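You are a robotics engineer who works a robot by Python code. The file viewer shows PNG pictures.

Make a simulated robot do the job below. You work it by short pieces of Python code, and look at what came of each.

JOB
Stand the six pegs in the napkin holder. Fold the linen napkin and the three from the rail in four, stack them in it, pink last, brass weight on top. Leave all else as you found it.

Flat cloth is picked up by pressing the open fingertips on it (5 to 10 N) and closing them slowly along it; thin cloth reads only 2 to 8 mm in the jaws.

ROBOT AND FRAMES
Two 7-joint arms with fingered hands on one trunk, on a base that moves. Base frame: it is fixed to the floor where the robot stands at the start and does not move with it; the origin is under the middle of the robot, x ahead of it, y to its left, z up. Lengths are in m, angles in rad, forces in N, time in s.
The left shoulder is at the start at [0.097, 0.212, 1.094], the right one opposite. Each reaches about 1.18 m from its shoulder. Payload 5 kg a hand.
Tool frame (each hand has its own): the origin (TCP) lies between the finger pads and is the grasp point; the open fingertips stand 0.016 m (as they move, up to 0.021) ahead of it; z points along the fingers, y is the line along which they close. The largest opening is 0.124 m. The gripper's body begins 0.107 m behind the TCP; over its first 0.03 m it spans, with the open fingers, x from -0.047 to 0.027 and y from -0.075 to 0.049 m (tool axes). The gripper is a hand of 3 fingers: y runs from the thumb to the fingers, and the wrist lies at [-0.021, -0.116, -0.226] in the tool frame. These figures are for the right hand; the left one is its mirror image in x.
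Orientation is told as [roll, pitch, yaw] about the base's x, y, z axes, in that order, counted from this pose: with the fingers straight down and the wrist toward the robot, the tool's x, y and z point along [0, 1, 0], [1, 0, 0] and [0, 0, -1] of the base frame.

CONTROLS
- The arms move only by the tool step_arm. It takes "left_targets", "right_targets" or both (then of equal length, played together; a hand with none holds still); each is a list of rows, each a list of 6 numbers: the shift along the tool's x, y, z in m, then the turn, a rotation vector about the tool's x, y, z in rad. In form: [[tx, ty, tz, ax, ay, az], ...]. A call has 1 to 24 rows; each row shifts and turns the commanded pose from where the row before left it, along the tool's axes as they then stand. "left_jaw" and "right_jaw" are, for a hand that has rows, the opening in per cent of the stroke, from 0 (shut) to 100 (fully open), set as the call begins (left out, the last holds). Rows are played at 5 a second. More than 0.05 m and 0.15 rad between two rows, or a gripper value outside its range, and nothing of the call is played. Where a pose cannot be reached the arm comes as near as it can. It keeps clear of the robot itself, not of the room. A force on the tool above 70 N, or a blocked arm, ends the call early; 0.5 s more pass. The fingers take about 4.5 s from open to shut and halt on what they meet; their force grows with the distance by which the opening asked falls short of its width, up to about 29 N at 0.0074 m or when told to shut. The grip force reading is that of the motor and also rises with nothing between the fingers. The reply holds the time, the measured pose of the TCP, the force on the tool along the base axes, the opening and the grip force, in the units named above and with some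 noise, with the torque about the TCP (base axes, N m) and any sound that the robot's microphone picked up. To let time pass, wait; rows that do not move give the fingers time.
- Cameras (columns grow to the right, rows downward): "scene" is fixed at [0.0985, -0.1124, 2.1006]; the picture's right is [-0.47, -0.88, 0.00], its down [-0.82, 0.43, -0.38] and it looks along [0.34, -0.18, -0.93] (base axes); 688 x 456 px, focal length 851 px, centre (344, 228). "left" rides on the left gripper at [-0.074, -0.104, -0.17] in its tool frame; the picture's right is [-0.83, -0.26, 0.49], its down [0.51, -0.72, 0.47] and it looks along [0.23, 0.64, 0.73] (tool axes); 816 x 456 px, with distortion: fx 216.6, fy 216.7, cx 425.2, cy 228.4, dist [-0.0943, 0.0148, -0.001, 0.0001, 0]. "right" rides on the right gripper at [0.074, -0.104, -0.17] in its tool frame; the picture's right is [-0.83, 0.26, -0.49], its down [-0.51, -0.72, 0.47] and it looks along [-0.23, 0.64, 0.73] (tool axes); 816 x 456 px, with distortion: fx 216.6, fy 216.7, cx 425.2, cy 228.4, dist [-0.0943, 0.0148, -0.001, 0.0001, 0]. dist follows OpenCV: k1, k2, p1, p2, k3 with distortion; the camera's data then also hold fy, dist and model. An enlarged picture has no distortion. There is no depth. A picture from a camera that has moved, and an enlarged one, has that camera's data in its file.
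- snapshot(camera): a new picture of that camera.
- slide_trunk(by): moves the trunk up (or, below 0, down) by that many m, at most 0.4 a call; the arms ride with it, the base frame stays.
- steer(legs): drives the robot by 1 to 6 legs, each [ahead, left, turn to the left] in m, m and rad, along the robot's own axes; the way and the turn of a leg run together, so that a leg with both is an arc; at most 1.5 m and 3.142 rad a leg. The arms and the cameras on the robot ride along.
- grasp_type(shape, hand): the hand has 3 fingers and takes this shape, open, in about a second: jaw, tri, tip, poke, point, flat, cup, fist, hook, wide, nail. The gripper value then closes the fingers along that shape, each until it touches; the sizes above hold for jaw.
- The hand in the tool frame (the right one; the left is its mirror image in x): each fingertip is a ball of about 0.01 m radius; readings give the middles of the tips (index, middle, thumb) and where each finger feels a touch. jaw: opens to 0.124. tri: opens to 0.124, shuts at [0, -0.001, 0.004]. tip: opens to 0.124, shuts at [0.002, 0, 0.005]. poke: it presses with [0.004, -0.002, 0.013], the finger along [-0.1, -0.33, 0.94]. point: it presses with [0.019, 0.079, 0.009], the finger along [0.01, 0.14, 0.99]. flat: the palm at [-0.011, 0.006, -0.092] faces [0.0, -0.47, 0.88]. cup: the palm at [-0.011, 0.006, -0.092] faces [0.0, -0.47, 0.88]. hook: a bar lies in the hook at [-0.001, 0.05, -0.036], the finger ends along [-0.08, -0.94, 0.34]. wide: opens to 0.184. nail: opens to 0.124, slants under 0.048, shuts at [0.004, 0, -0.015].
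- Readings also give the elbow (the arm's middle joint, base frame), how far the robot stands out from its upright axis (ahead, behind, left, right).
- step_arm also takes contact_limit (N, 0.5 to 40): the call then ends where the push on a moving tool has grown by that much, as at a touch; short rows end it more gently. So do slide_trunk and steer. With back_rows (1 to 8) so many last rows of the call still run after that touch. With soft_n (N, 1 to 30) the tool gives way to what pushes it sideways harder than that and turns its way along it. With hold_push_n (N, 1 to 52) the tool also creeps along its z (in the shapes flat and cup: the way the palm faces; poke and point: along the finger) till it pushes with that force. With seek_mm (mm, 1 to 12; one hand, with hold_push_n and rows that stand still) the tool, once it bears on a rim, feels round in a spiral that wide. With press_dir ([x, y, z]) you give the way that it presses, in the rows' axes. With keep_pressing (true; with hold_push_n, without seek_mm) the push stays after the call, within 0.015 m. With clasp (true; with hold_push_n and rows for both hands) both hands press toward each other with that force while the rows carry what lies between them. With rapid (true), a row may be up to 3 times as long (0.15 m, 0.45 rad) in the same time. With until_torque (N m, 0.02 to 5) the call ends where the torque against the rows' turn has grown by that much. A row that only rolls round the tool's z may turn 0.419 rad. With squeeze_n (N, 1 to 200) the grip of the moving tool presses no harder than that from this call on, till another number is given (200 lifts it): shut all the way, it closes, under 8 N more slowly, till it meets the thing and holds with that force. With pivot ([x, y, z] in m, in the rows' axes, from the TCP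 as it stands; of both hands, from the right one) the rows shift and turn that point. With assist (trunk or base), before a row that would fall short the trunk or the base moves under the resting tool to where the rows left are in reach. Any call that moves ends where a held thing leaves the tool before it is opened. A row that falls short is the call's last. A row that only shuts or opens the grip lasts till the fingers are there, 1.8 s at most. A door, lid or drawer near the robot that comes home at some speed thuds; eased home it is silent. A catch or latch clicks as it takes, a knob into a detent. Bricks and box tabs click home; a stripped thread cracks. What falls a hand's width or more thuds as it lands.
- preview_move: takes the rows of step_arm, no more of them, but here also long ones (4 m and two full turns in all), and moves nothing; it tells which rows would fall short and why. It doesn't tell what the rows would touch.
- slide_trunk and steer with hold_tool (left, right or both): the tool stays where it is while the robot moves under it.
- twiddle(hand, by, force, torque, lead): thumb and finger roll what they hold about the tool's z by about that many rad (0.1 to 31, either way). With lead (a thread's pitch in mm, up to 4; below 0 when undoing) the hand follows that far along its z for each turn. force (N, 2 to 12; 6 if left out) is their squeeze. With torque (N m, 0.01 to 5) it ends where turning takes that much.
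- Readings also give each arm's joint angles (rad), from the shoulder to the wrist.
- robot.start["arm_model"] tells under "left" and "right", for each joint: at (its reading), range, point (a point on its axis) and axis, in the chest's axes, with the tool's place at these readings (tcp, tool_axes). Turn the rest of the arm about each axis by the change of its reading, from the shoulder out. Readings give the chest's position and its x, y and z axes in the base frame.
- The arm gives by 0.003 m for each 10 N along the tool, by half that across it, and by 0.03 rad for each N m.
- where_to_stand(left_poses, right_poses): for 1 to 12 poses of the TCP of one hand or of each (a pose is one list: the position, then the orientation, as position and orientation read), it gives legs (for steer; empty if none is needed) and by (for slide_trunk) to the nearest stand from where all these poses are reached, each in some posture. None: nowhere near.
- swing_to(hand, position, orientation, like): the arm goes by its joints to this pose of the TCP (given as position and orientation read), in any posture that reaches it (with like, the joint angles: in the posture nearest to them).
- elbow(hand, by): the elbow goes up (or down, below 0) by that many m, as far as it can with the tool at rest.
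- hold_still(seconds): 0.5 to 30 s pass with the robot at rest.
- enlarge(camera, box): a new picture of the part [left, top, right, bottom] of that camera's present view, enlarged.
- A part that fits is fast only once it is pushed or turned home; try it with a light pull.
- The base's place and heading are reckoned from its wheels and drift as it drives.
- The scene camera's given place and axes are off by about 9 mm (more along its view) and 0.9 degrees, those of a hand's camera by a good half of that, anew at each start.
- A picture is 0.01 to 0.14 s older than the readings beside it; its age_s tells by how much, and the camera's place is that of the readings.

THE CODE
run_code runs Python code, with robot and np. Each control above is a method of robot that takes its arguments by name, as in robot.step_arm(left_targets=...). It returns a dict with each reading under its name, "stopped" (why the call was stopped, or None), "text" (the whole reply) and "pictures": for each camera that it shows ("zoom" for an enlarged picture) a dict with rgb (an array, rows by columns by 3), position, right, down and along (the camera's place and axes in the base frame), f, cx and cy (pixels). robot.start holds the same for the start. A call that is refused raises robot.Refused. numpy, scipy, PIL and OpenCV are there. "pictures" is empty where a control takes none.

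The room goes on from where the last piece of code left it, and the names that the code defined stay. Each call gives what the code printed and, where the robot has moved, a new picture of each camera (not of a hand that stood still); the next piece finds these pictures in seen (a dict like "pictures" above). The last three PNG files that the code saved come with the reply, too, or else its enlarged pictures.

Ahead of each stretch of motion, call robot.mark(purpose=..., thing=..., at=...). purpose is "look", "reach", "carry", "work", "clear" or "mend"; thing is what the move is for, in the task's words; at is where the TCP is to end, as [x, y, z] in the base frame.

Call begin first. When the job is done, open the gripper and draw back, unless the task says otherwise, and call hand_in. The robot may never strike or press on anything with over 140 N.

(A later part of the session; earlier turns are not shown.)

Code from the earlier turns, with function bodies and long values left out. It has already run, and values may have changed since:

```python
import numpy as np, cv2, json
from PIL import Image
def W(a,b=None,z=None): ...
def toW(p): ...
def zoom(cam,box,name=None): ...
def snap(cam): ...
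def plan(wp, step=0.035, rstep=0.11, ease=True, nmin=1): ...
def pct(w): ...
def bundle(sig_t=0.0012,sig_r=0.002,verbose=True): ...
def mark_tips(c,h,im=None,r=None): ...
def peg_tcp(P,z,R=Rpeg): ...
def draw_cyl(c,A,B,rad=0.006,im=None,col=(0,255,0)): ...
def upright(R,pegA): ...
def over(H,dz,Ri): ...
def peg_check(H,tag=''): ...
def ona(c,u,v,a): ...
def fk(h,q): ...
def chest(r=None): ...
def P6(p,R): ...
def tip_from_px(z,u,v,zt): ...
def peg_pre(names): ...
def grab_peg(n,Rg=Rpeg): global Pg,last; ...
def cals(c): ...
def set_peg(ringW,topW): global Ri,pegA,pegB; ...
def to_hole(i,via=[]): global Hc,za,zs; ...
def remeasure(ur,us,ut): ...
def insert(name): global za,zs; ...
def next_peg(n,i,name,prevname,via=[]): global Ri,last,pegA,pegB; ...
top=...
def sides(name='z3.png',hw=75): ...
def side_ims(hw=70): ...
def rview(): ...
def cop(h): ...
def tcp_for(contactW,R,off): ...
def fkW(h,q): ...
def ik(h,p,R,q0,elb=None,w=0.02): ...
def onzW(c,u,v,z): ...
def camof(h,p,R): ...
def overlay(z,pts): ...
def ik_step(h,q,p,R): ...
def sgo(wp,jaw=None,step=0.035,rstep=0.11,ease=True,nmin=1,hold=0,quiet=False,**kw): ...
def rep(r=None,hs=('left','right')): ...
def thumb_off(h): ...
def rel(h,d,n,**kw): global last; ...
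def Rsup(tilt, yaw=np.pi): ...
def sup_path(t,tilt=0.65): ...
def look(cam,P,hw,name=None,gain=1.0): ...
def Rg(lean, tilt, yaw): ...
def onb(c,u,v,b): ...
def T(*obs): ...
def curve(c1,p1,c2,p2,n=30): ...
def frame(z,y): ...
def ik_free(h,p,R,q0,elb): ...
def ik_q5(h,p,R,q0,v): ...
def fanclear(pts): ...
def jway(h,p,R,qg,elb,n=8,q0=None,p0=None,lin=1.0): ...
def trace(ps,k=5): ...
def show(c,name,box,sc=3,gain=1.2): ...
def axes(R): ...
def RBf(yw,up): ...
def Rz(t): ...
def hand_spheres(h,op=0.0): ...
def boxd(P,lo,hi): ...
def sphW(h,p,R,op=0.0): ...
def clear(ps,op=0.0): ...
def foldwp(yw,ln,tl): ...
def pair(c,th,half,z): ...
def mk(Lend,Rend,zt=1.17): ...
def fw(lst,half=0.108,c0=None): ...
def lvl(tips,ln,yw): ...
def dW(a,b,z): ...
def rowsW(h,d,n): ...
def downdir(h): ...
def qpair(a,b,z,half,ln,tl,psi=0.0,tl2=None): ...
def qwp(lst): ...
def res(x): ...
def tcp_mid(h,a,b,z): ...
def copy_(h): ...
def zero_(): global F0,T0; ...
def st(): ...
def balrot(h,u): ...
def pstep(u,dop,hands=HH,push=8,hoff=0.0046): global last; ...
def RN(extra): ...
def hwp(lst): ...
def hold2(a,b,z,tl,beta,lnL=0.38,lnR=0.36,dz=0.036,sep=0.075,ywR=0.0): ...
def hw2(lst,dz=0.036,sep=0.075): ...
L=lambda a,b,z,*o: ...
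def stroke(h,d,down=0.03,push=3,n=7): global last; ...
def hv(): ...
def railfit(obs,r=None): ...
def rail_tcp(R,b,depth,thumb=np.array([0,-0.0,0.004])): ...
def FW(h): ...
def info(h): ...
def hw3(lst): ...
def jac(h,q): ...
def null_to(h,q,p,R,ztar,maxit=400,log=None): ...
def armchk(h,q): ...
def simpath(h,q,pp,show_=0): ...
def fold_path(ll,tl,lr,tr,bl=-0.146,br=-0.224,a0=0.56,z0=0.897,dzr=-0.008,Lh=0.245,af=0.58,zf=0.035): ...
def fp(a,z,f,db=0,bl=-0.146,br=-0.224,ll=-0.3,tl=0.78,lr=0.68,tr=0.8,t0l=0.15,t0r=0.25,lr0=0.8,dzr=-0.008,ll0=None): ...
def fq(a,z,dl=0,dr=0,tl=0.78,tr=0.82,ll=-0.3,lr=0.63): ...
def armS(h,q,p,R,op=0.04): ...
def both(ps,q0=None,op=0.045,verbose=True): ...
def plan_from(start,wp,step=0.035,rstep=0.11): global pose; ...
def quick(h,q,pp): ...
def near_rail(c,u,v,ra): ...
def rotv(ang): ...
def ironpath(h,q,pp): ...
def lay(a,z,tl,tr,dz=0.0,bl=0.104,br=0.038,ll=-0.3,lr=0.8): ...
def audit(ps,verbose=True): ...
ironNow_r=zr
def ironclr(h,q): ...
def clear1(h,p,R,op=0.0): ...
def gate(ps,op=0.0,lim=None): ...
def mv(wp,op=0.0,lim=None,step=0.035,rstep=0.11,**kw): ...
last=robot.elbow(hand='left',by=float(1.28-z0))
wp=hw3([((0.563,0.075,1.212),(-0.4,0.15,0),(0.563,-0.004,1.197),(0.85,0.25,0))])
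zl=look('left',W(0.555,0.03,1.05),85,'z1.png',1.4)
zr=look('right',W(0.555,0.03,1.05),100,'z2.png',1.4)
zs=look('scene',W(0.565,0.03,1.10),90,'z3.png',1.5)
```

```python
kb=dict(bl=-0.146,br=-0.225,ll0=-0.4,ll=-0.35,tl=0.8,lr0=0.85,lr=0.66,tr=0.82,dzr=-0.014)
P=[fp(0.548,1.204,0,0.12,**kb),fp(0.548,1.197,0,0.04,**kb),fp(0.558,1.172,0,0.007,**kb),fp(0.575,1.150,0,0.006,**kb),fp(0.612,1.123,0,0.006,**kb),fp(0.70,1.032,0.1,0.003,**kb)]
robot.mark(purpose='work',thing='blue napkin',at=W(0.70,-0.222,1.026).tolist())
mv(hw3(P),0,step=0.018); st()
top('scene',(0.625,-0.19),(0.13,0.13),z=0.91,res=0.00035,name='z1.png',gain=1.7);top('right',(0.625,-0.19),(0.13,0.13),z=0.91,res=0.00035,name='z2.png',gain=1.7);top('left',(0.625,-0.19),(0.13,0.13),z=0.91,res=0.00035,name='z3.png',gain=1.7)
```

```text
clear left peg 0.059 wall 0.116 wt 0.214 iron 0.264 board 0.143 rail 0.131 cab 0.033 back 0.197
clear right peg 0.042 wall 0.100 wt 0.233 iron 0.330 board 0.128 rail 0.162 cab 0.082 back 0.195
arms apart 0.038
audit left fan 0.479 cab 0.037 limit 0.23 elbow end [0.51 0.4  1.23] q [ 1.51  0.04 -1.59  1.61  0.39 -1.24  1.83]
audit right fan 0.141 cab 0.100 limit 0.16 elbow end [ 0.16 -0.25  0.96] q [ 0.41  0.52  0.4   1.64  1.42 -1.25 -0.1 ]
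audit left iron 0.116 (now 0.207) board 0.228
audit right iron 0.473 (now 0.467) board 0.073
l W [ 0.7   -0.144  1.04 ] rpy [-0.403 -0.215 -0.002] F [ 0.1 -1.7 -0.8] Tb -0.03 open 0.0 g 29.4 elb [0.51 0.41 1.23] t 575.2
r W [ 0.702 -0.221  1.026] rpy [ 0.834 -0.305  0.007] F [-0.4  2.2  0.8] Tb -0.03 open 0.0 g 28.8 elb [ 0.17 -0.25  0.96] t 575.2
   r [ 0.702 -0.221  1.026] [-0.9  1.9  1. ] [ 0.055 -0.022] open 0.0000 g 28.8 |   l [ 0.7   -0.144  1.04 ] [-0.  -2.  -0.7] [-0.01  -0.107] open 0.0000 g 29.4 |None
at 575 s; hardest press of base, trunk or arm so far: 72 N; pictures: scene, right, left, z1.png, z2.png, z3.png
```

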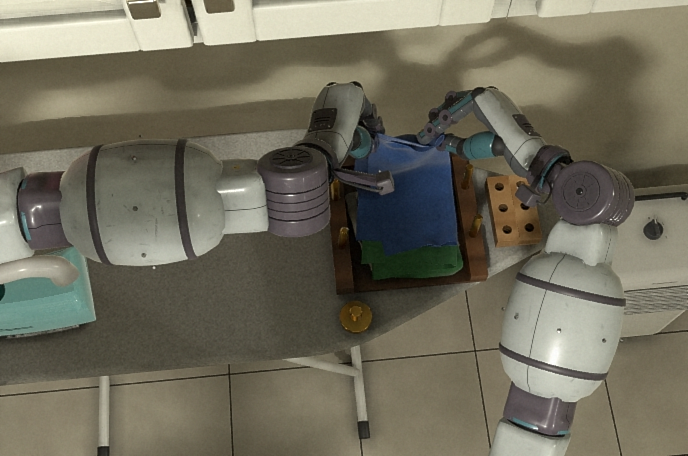

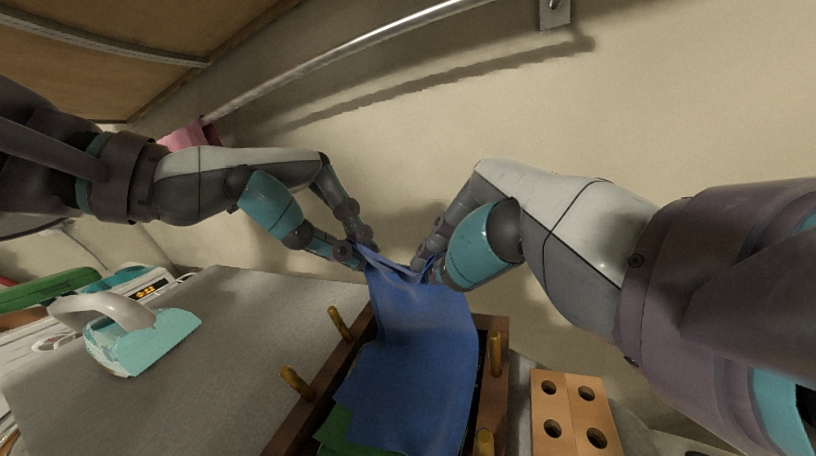

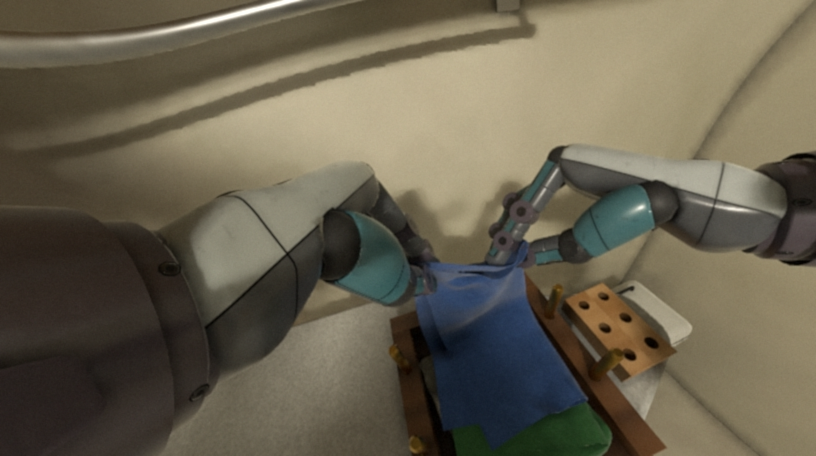

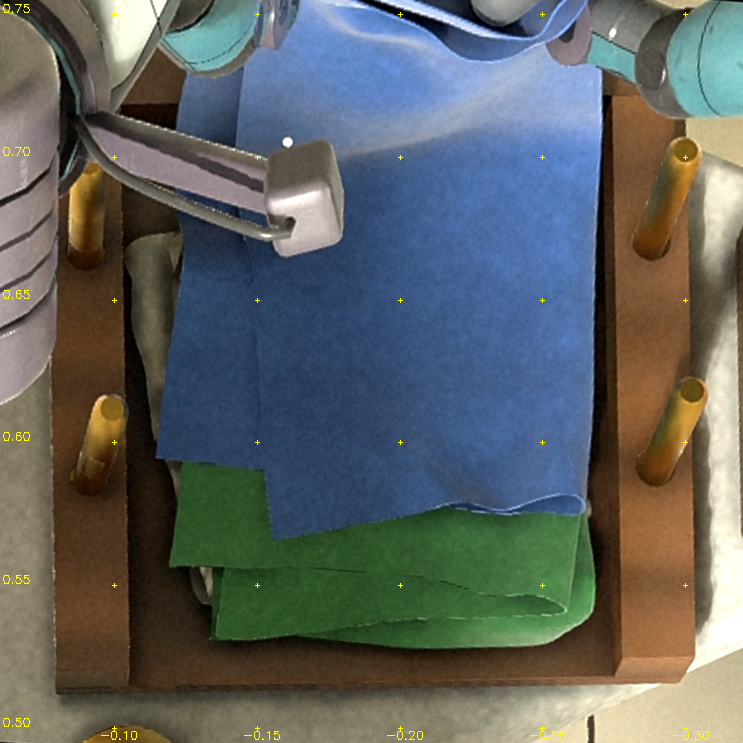

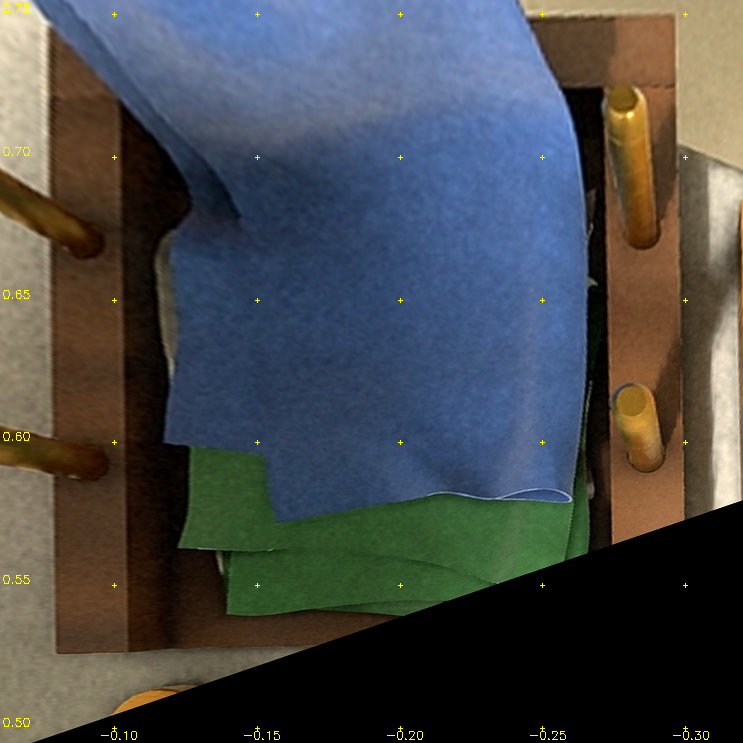

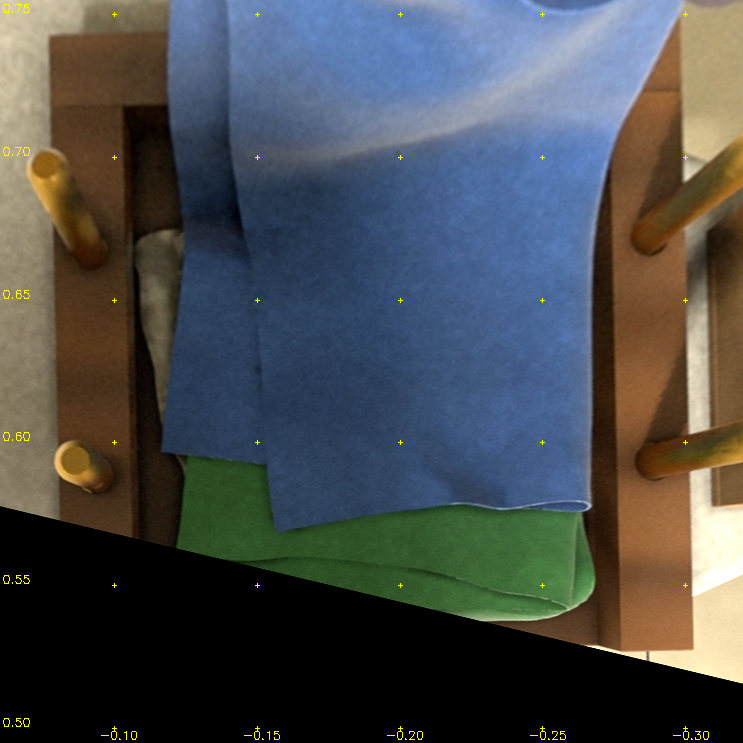

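```python
P=[fp(0.605,1.118,0,0.005,**kb),fp(0.57,1.158,0,0.005,**kb),fp(0.548,1.158,0,0.005,**kb),fp(0.552,1.146,0,0.005,**kb),fp(0.588,1.121,0,0.005,**kb),fp(0.682,1.032,0.1,0.003,**kb)]
robot.mark(purpose='mend',thing='blue napkin',at=W(0.682,-0.222,1.026).tolist())
mv(hw3(P),0,step=0.016); st()
top('scene',(0.625,-0.19),(0.13,0.13),z=0.91,res=0.00035,name='z1.png',gain=1.7);top('left',(0.625,-0.19),(0.13,0.13),z=0.91,res=0.00035,name='z3.png',gain=1.7)
```

```text
clear left peg 0.066 wall 0.118 wt 0.201 iron 0.315 board 0.143 rail 0.133 cab 0.071 back 0.202
clear right peg 0.047 wall 0.103 wt 0.221 iron 0.484 board 0.128 rail 0.161 cab 0.124 back 0.198
arms apart 0.036
audit left fan 0.469 cab 0.055 limit 0.39 elbow end [0.51 0.41 1.23] q [ 1.51  0.04 -1.6   1.65  0.38 -1.28  1.85]
audit right fan 0.139 cab 0.143 limit 0.48 elbow end [ 0.15 -0.25  0.96] q [ 0.37  0.52  0.42  1.68  1.43 -1.26 -0.09]
audit left iron 0.114 (now 0.115) board 0.227
audit right iron 0.506 (now 0.503) board 0.077
l W [ 0.682 -0.143  1.038] rpy [-0.394 -0.213  0.001] F [-0.2 -2.8 -0.9] Tb -0.02 open 0.0 g 28.8 elb [0.51 0.4  1.23] t 581.6
r W [ 0.682 -0.221  1.025] rpy [ 0.829 -0.309  0.001] F [-0.1  3.2  1.2] Tb -0.01 open 0.0 g 29.2 elb [ 0.15 -0.25  0.96] t 581.6
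   r [ 0.682 -0.222  1.025] [-0.6  2.9  1.4] [ 0.019 -0.029] open 0.0000 g 29.2 |   l [ 0.682 -0.143  1.038] [-0.3 -3.1 -0.8] [-0.011 -0.133] open 0.0000 g 28.8 |None
at 582 s; hardest press of base, trunk or arm so far: 72 N; pictures: scene, right, left, z1.png, z3.png
```

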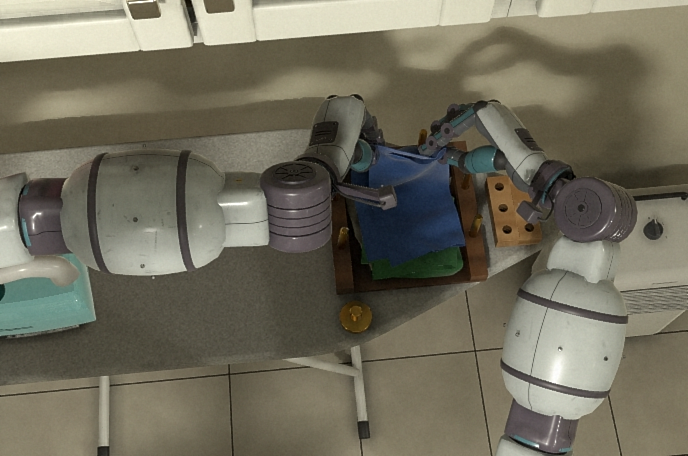

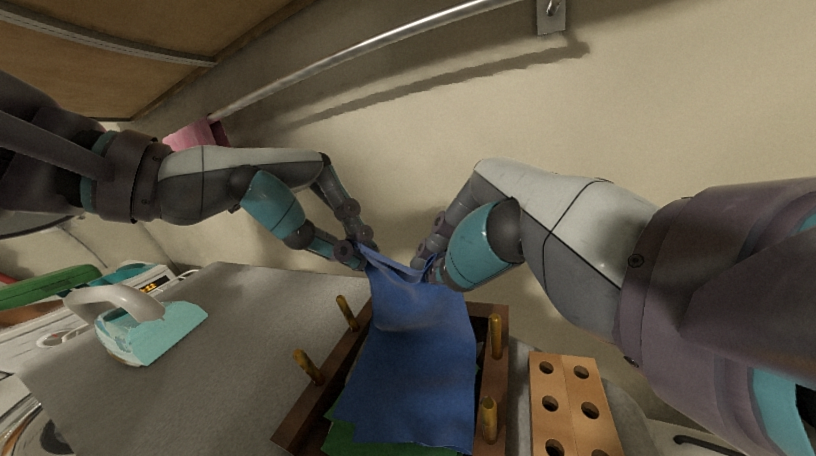

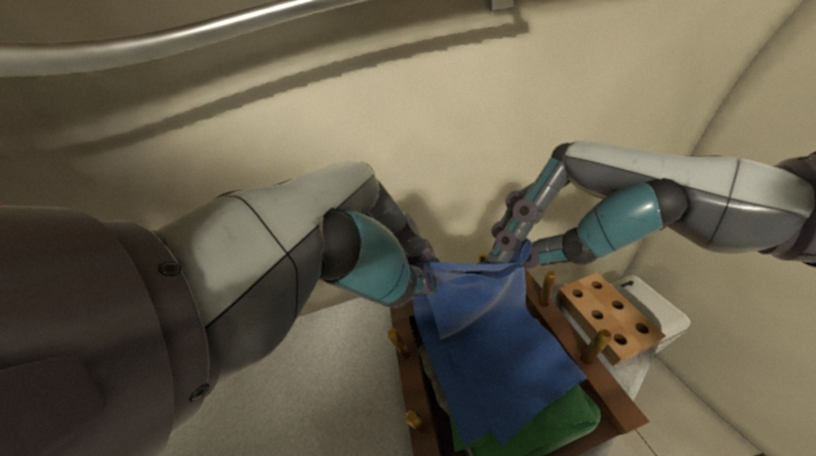

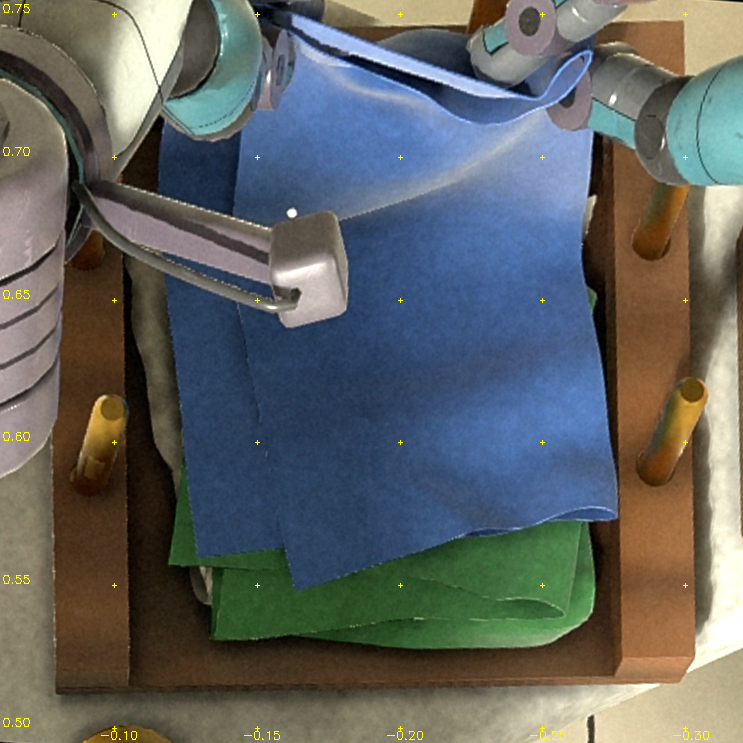

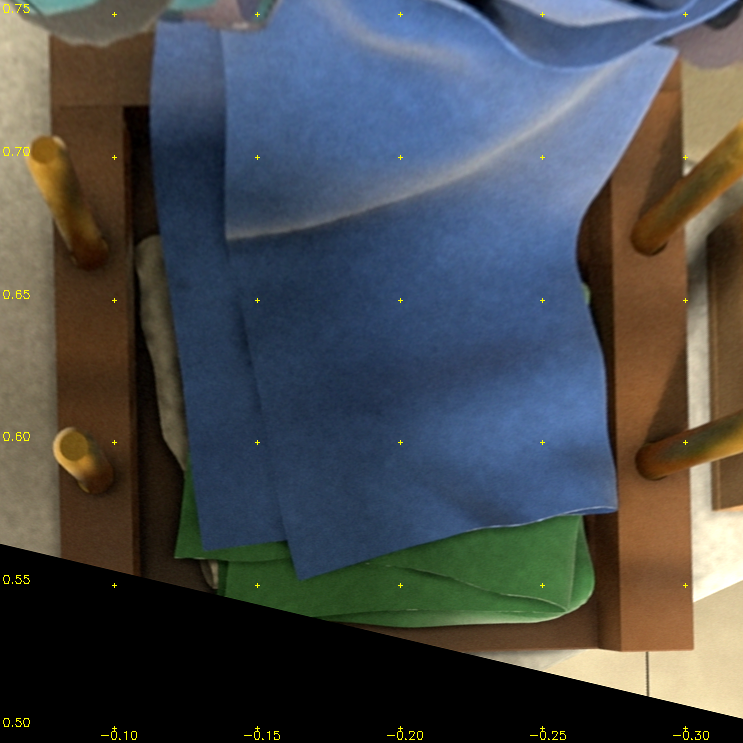

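```python
def two(al,bl,zl_,ll,tl,ar,br,zr_,lr,tr): return ((al,bl,zl_),(ll,tl,0),(ar,br,zr_),(lr,tr,0))
P=[two(0.682,-0.144,1.018,-0.4,0.27,0.686,-0.221,1.008,0.82,0.35),two(0.655,-0.146,1.003,-0.38,0.42,0.664,-0.223,0.997,0.76,0.5),two(0.62,-0.149,0.982,-0.36,0.62,0.632,-0.225,0.98,0.67,0.68),two(0.584,-0.151,0.946,-0.35,0.8,0.598,-0.226,0.946,0.58,0.85)]
gate(plan(hw3(P[-1:]))|{},0) if False else None
ps=plan(hw3(P),0.014,0.06); clear({h:p[-1:] for h,p in ps.items()},0.04)
robot.mark(purpose='work',thing='blue napkin',at=W(0.598,-0.226,0.946).tolist())
mv(hw3(P),0,step=0.014,rstep=0.06); st()
top('scene',(0.625,-0.19),(0.13,0.13),z=0.915,res=0.00035,name='z1.png',gain=1.7)
zr=look('right',W(0.575,-0.19,0.925),75,'z2.png',2.0)
zl=look('left',W(0.575,-0.19,0.925),75,'z3.png',2.0)
```

```text
clear left peg 0.029@0 wall 0.032@0 wt 0.032@0 iron 0.292@0 board 0.035@0 rail 0.336@0 cab 0.326@0 back 0.317@0 n 1
clear right peg 0.030@0 wall 0.024@0 wt 0.118@0 iron 0.478@0 board 0.034@0 rail 0.329@0 cab 0.335@0 back 0.302@0 n 1
hands apart 0.035@0
clear left peg 0.022 wall 0.037 wt 0.035 iron 0.290 board 0.049 rail 0.152 cab 0.158 back 0.215
clear right peg 0.023 wall 0.028 wt 0.125 iron 0.477 board 0.047 rail 0.179 cab 0.238 back 0.211
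arms apart 0.035
audit left fan 0.424 cab 0.112 limit 0.32 elbow end [0.47 0.35 1.15] q [ 1.35 -0.08 -1.98  1.69 -0.38 -1.62  2.1 ]
audit right fan 0.194 cab 0.232 limit 0.59 elbow end [ 0.03 -0.12  0.89] q [ 0.12  0.19  0.66  1.81  1.65 -1.06 -0.9 ]
audit left iron 0.033 (now 0.115) board 0.069
audit right iron 0.481 (now 0.510) board 0.027
l W [ 0.584 -0.151  0.946] rpy [-0.349 -0.805  0.002] F [ 0.8 -2.2 -0.5] Tb -0.04 open 0.0 g 28.8 elb [0.44 0.37 1.09] t 584.9
r W [ 0.597 -0.227  0.947] rpy [ 0.586 -0.848 -0.012] F [-0.8  2.4  0. ] Tb -0.01 open 0.0 g 28.4 elb [ 0.03 -0.12  0.89] t 584.9
   r [ 0.597 -0.227  0.947] [-1.3  2.1  0.2] [0.224 0.215] open 0.0000 g 28.4 |   l [ 0.584 -0.151  0.946] [ 0.7 -2.5 -0.4] [-0.016 -0.257] open 0.0000 g 28.8 |None
at 585 s; hardest press of base, trunk or arm so far: 72 N; pictures: scene, right, left, z1.png, z2.png, z3.png
```

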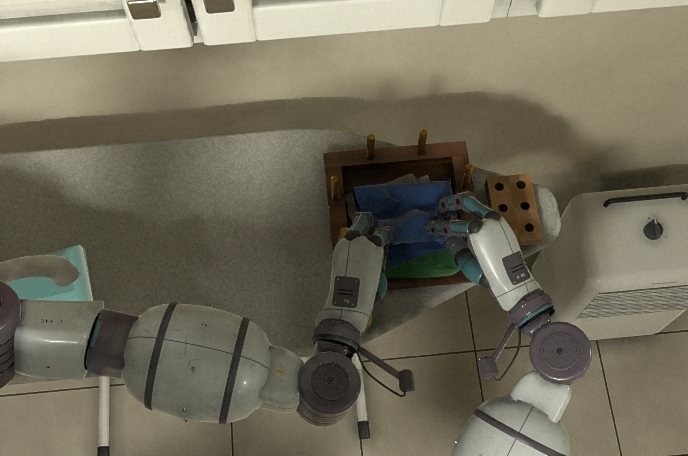

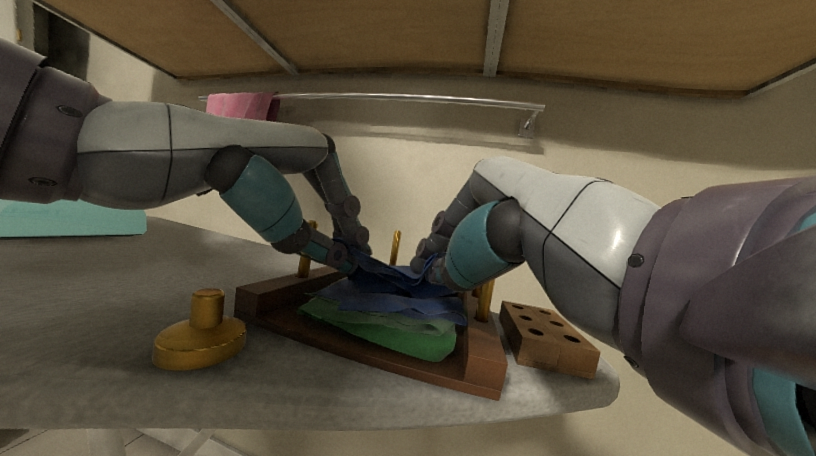

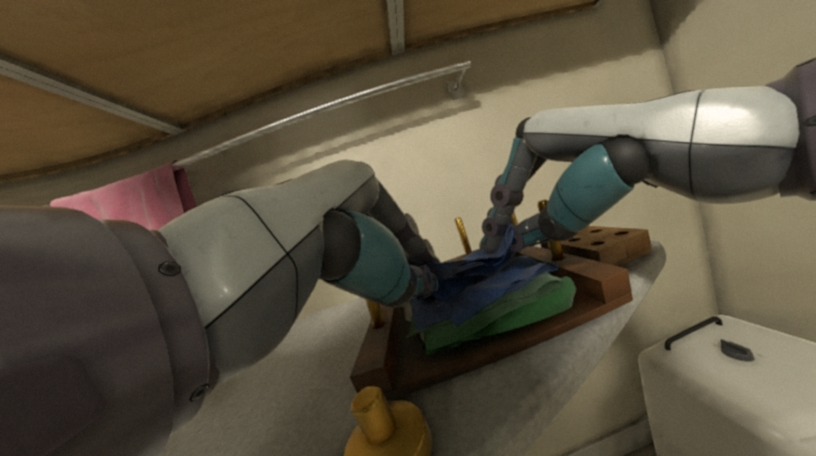

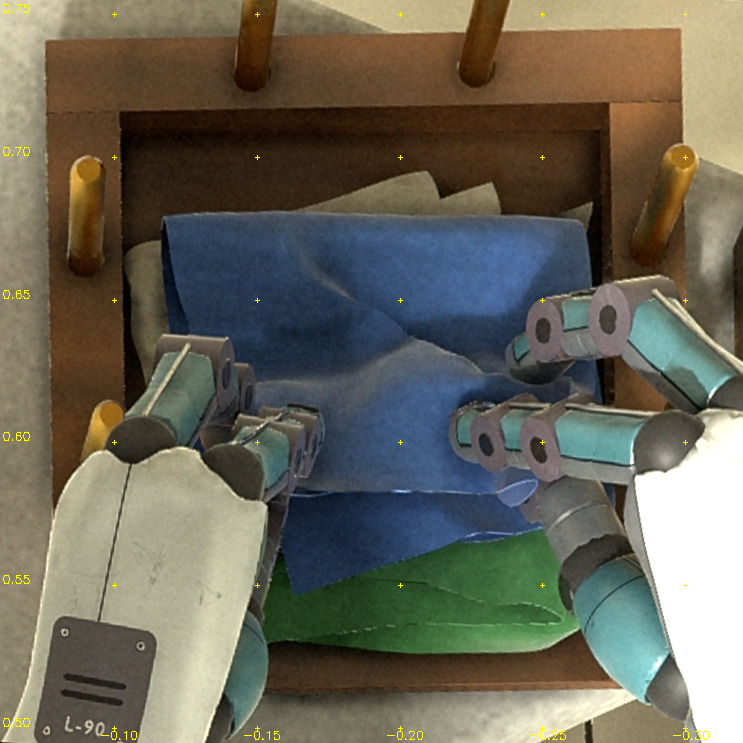

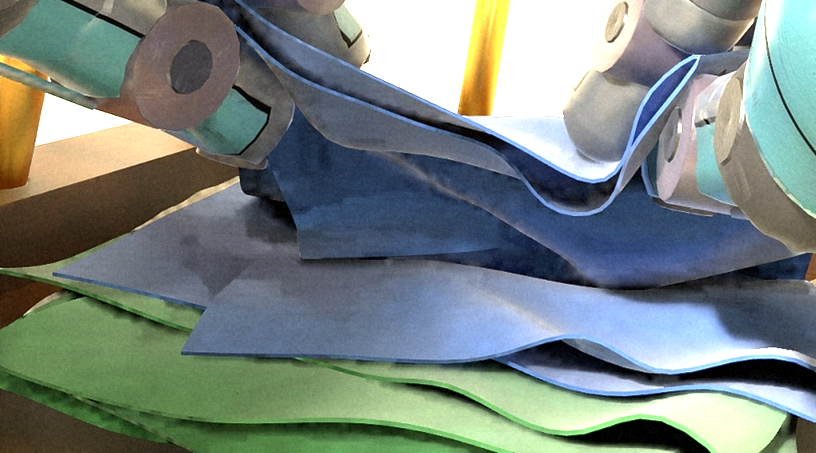

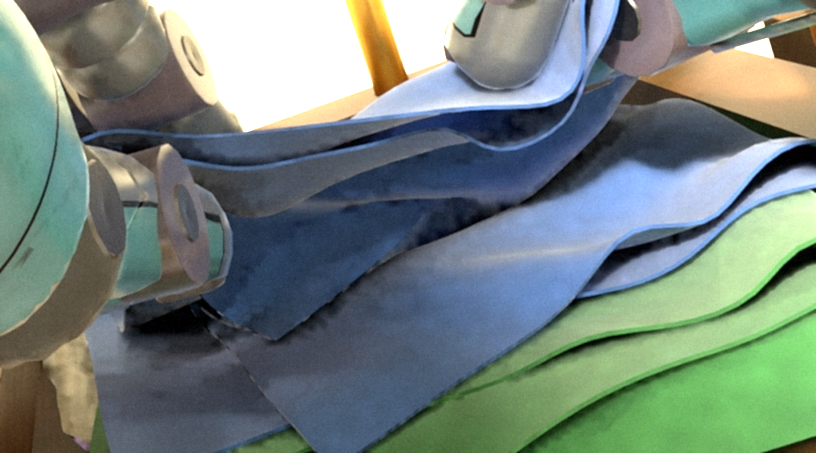

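```python
robot.mark(purpose='clear',thing='blue napkin',at=W(0.53,-0.23,1.0).tolist())
mv(hw3([two(0.586,-0.151,0.956,-0.35,0.74,0.601,-0.227,0.958,0.58,0.76)]),0.04,jaw={'left':pct(0.04),'right':pct(0.04)},nmin=8)
mv(hw3([two(0.566,-0.149,0.96,-0.35,0.62,0.58,-0.232,0.964,0.56,0.6),two(0.545,-0.143,0.972,-0.35,0.56,0.555,-0.236,0.978,0.54,0.52),two(0.525,-0.13,1.01,-0.35,0.5,0.535,-0.24,1.015,0.5,0.45)]),0.04,step=0.012); st()
top('scene',(0.625,-0.19),(0.13,0.13),z=0.915,res=0.00035,name='z1.png',gain=1.7);top('right',(0.625,-0.19),(0.13,0.13),z=0.915,res=0.00035,name='z2.png',gain=1.9);top('left',(0.625,-0.19),(0.13,0.13),z=0.915,res=0.00035,name='z3.png',gain=1.9)
```

```text
clear left peg 0.032 wall 0.037 wt 0.039 iron 0.293 board 0.040 rail 0.325 cab 0.309 back 0.314
clear right peg 0.035 wall 0.031 wt 0.121 iron 0.479 board 0.041 rail 0.314 cab 0.314 back 0.298
arms apart 0.036
audit left fan 0.425 cab 0.254 limit 0.38 elbow end [0.45 0.38 1.09] q [ 1.22 -0.02 -1.8   1.72 -0.45 -1.53  1.93]
audit right fan 0.209 cab 0.333 limit 0.64 elbow end [ 0.03 -0.15  0.9 ] q [ 0.1   0.26  0.62  1.85  1.58 -1.03 -0.74]
audit left iron 0.013 (now 0.012) board 0.068
audit right iron 0.493 (now 0.487) board 0.039
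l W [ 0.585 -0.151  0.956] rpy [-0.354 -0.742  0.005] F [ 0.   0.4 -0.3] Tb -0.08 open 0.0405 g 0.1 elb [0.44 0.38 1.09] t 587.0
r W [ 0.601 -0.226  0.957] rpy [ 0.578 -0.768  0.004] F [-0.   0.5 -0.2] Tb -0.01 open 0.0412 g 0.0 elb [ 0.03 -0.15  0.9 ] t 587.0
clear left peg 0.027 wall 0.042 wt 0.045 iron 0.296 board 0.047 rail 0.327 cab 0.256 back 0.318
clear right peg 0.032 wall 0.039 wt 0.120 iron 0.479 board 0.049 rail 0.316 cab 0.248 back 0.302
arms apart 0.037
audit left fan 0.423 cab 0.250 limit 0.34 elbow end [0.45 0.39 1.1 ] q [ 1.21  0.01 -1.66  1.95 -0.19 -1.67  1.8 ]
audit right fan 0.171 cab 0.269 limit 0.41 elbow end [-0.02 -0.23  0.94] q [-0.03  0.44  0.66  2.1   1.33 -1.14 -0.21]
audit left iron 0.011 (now 0.012) board 0.076
audit right iron 0.503 (now 0.498) board 0.057
Traceback (most recent call last):
  File "code238", line 3, in <module>
    mv(hw3([two(0.566,-0.149,0.96,-0.35,0.62,0.58,-0.232,0.964,0.56,0.6),two(0.545,-0.143,0.972,-0.35,0.56,0.555,-0.236,0.978,0.54,0.52),two(0.525,-0.13,1.01,-0.35,0.5,0.535,-0.24,1.015,0.5,0.45)]),0.04,step=0.012); st()
    ~~^^^^^^^^^^^^^^^^^^^^^^^^^^^^^^^^^^^^^^^^^^^^^^^^^^^^^^^^^^^^^^^^^^^^^^^^^^^^^^^^^^^^^^^^^^^^^^^^^^^^^^^^^^^^^^^^^^^^^^^^^^^^^^^^^^^^^^^^^^^^^^^^^^^^^^^^^^^^^^^^^^^^^^^^^^^^^^^^^^^^^^^^^^^^^^^^^^^^^^^^^^^^^^^^
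  File "code218", line 30, in mv
    gate(plan(wp,min(step,0.015),min(rstep,0.06)),op,lim)
    ~~~~^^^^^^^^^^^^^^^^^^^^^^^^^^^^^^^^^^^^^^^^^^^^^^^^^
  File "code218", line 28, in gate
    if not audit(ps): raise RuntimeError('audit')
                      ^^^^^^^^^^^^^^^^^^^^^^^^^^^
RuntimeError: audit
at 587 s; hardest press of base, trunk or arm so far: 72 N; pictures: scene, right, left
```

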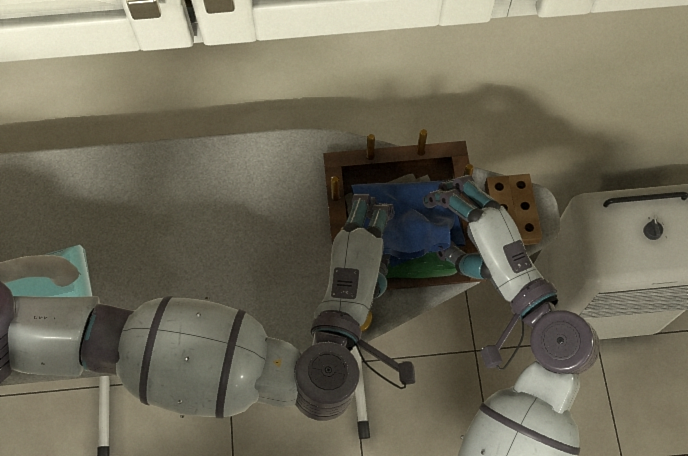

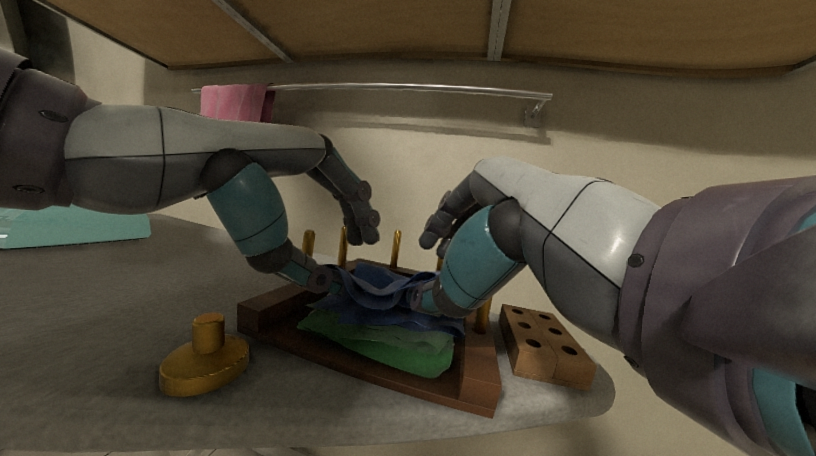

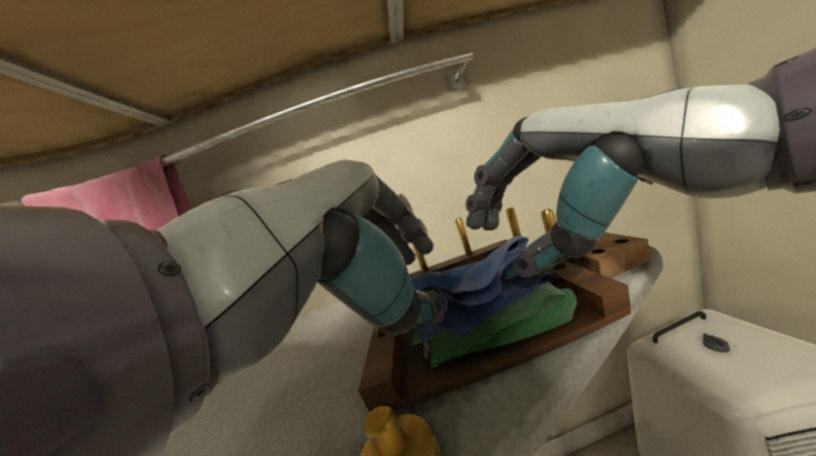

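```python
zs=zoom('scene',[0,225,150,345],'z1.png')
s=snap('scene')
for z_ in (0.99,1.005,1.02): print(z_,[onzW(s,u,v,z_).round(3).tolist() for u,v in [(0,262),(0,281),(45,256),(45,277),(76,272)]])
for a_ in (0.54,0.555,0.57): print(a_,[ona(ironNow_r,u,v,a_).round(3).tolist() for u,v in [(400,159),(550,159),(640,270),(352,146),(290,280)]])
Image.fromarray(np.clip(ironNow_r['rgb']*1.3,0,255).astype(np.uint8)).save('z2.png')
ql=np.array(last['left_joint angles']); print(toW(fkW('left',ql)[2])[[3,5]].round(3))
```

```text
0.99 [[0.57, 0.379, 0.99], [0.542, 0.377, 0.99], [0.574, 0.318, 0.99], [0.543, 0.316, 0.99], [0.547, 0.274, 0.99]]
1.005 [[0.564, 0.373, 1.005], [0.537, 0.371, 1.005], [0.568, 0.313, 1.005], [0.538, 0.311, 1.005], [0.542, 0.27, 1.005]]
1.02 [[0.558, 0.367, 1.02], [0.531, 0.365, 1.02], [0.562, 0.307, 1.02], [0.532, 0.306, 1.02], [0.536, 0.265, 1.02]]
0.54 [[0.54, 0.451, 1.023], [0.54, 0.32, 1.022], [0.54, 0.254, 0.965], [0.54, 0.5, 1.032], [0.54, 0.577, 0.942]]
0.555 [[0.555, 0.484, 1.027], [0.555, 0.343, 1.026], [0.555, 0.273, 0.965], [0.555, 0.536, 1.036], [0.555, 0.619, 0.94]]
0.57 [[0.57, 0.516, 1.03], [0.57, 0.367, 1.029], [0.57, 0.292, 0.965], [0.57, 0.572, 1.04], [0.57, 0.66, 0.938]]
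[[ 0.444  0.378  1.091]
 [ 0.362 -0.053  1.029]]
at 587 s; hardest press of base, trunk or arm so far: 72 N; pictures: z1.png, z2.png
```

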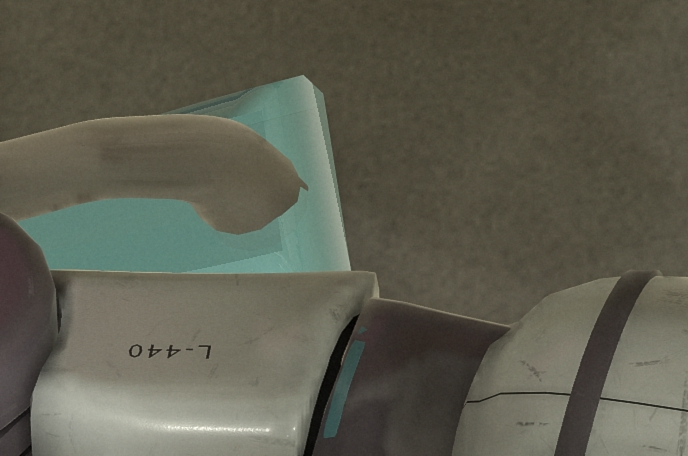

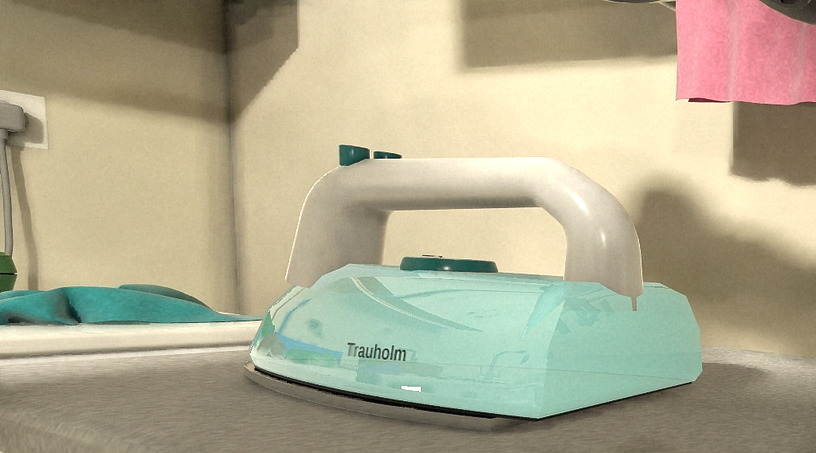

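```python
IRSEG=[np.array([0.552,0.30,1.006]),np.array([0.528,0.48,1.014])]; IRB=([0.492,0.272,0.87],[0.63,0.55,0.955])
def segd(P,A,B):
    t=np.clip(((P-A)@(B-A))/((B-A)@(B-A)),0,1); Q=A+t[:,None]*(B-A); d=P-Q; d[:,2]=np.maximum(d[:,2],0); return np.linalg.norm(d,axis=1)
def ironclr(h,q):
    pts=toW(fkW(h,q)[2])
    Cc=np.array([pts[3]+(pts[5]-pts[3])*t for t in np.linspace(0,1,9)]+[pts[1]+(pts[3]-pts[1])*t for t in (0.6,0.8)]); r=np.array([.085,.08,.085,.09,.09,.085,.07,.055,.058,.075,.075])
    return min((boxd(Cc,*IRB)-r).min(),(segd(Cc,*IRSEG)-0.019-r).min())
print(ironclr('left',ql))
wp=hw3([two(0.566,-0.149,0.96,-0.35,0.62,0.58,-0.232,0.964,0.56,0.6),two(0.545,-0.143,0.972,-0.35,0.56,0.555,-0.236,0.978,0.54,0.52),two(0.525,-0.13,1.01,-0.35,0.5,0.535,-0.24,1.015,0.5,0.45)])
q=ql; worst=9
for p,R in plan(wp,0.02)['left']:
    q=ik_step('left',q,p,R); lg=[q]; null_to('left',q,p,R,0.98,log=lg); worst=min(worst,min(ironclr('left',x) for x in lg))
print('worst for any lower elbow',worst); assert worst>0.015
mv(wp,0.04,step=0.012); st()
top('scene',(0.625,-0.19),(0.13,0.13),z=0.915,res=0.00035,name='z1.png',gain=1.7);top('right',(0.625,-0.19),(0.13,0.13),z=0.915,res=0.00035,name='z2.png',gain=1.9);top('left',(0.625,-0.19),(0.13,0.13),z=0.915,res=0.00035,name='z3.png',gain=1.9)
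```

```text
0.022510962066043527
worst for any lower elbow 0.01896450525359164
clear left peg 0.027 wall 0.042 wt 0.045 iron 0.302 board 0.047 rail 0.327 cab 0.256 back 0.318
clear right peg 0.032 wall 0.039 wt 0.120 iron 0.479 board 0.049 rail 0.316 cab 0.248 back 0.302
arms apart 0.037
audit left fan 0.423 cab 0.250 limit 0.34 elbow end [0.45 0.39 1.1 ] q [ 1.21  0.01 -1.66  1.95 -0.19 -1.67  1.8 ]
audit right fan 0.171 cab 0.269 limit 0.41 elbow end [-0.02 -0.23  0.94] q [-0.03  0.44  0.66  2.1   1.33 -1.14 -0.21]
audit left iron 0.021 (now 0.023) board 0.076
audit right iron 0.514 (now 0.509) board 0.057
l W [ 0.526 -0.129  1.01 ] rpy [-0.349 -0.497 -0.009] F [ 0.2  0.3 -0.1] Tb -0.04 open 0.0405 g 0.1 elb [0.45 0.39 1.1 ] t 589.4
r W [ 0.535 -0.24   1.015] rpy [ 0.501 -0.449  0.003] F [-0.4  0.5 -0.2] Tb -0.06 open 0.0412 g 0.1 elb [-0.02 -0.23  0.94] t 589.4
   r [ 0.535 -0.24   1.015] [-0.9  0.1  0. ] [inf inf] open 0.0412 g 0.1 |   l [ 0.526 -0.129  1.01 ] [0.1 0.  0. ] [inf inf] open 0.0405 g 0.1 |None
at 589 s; hardest press of base, trunk or arm so far: 72 N; pictures: scene, right, left, z1.png, z2.png, z3.png
```

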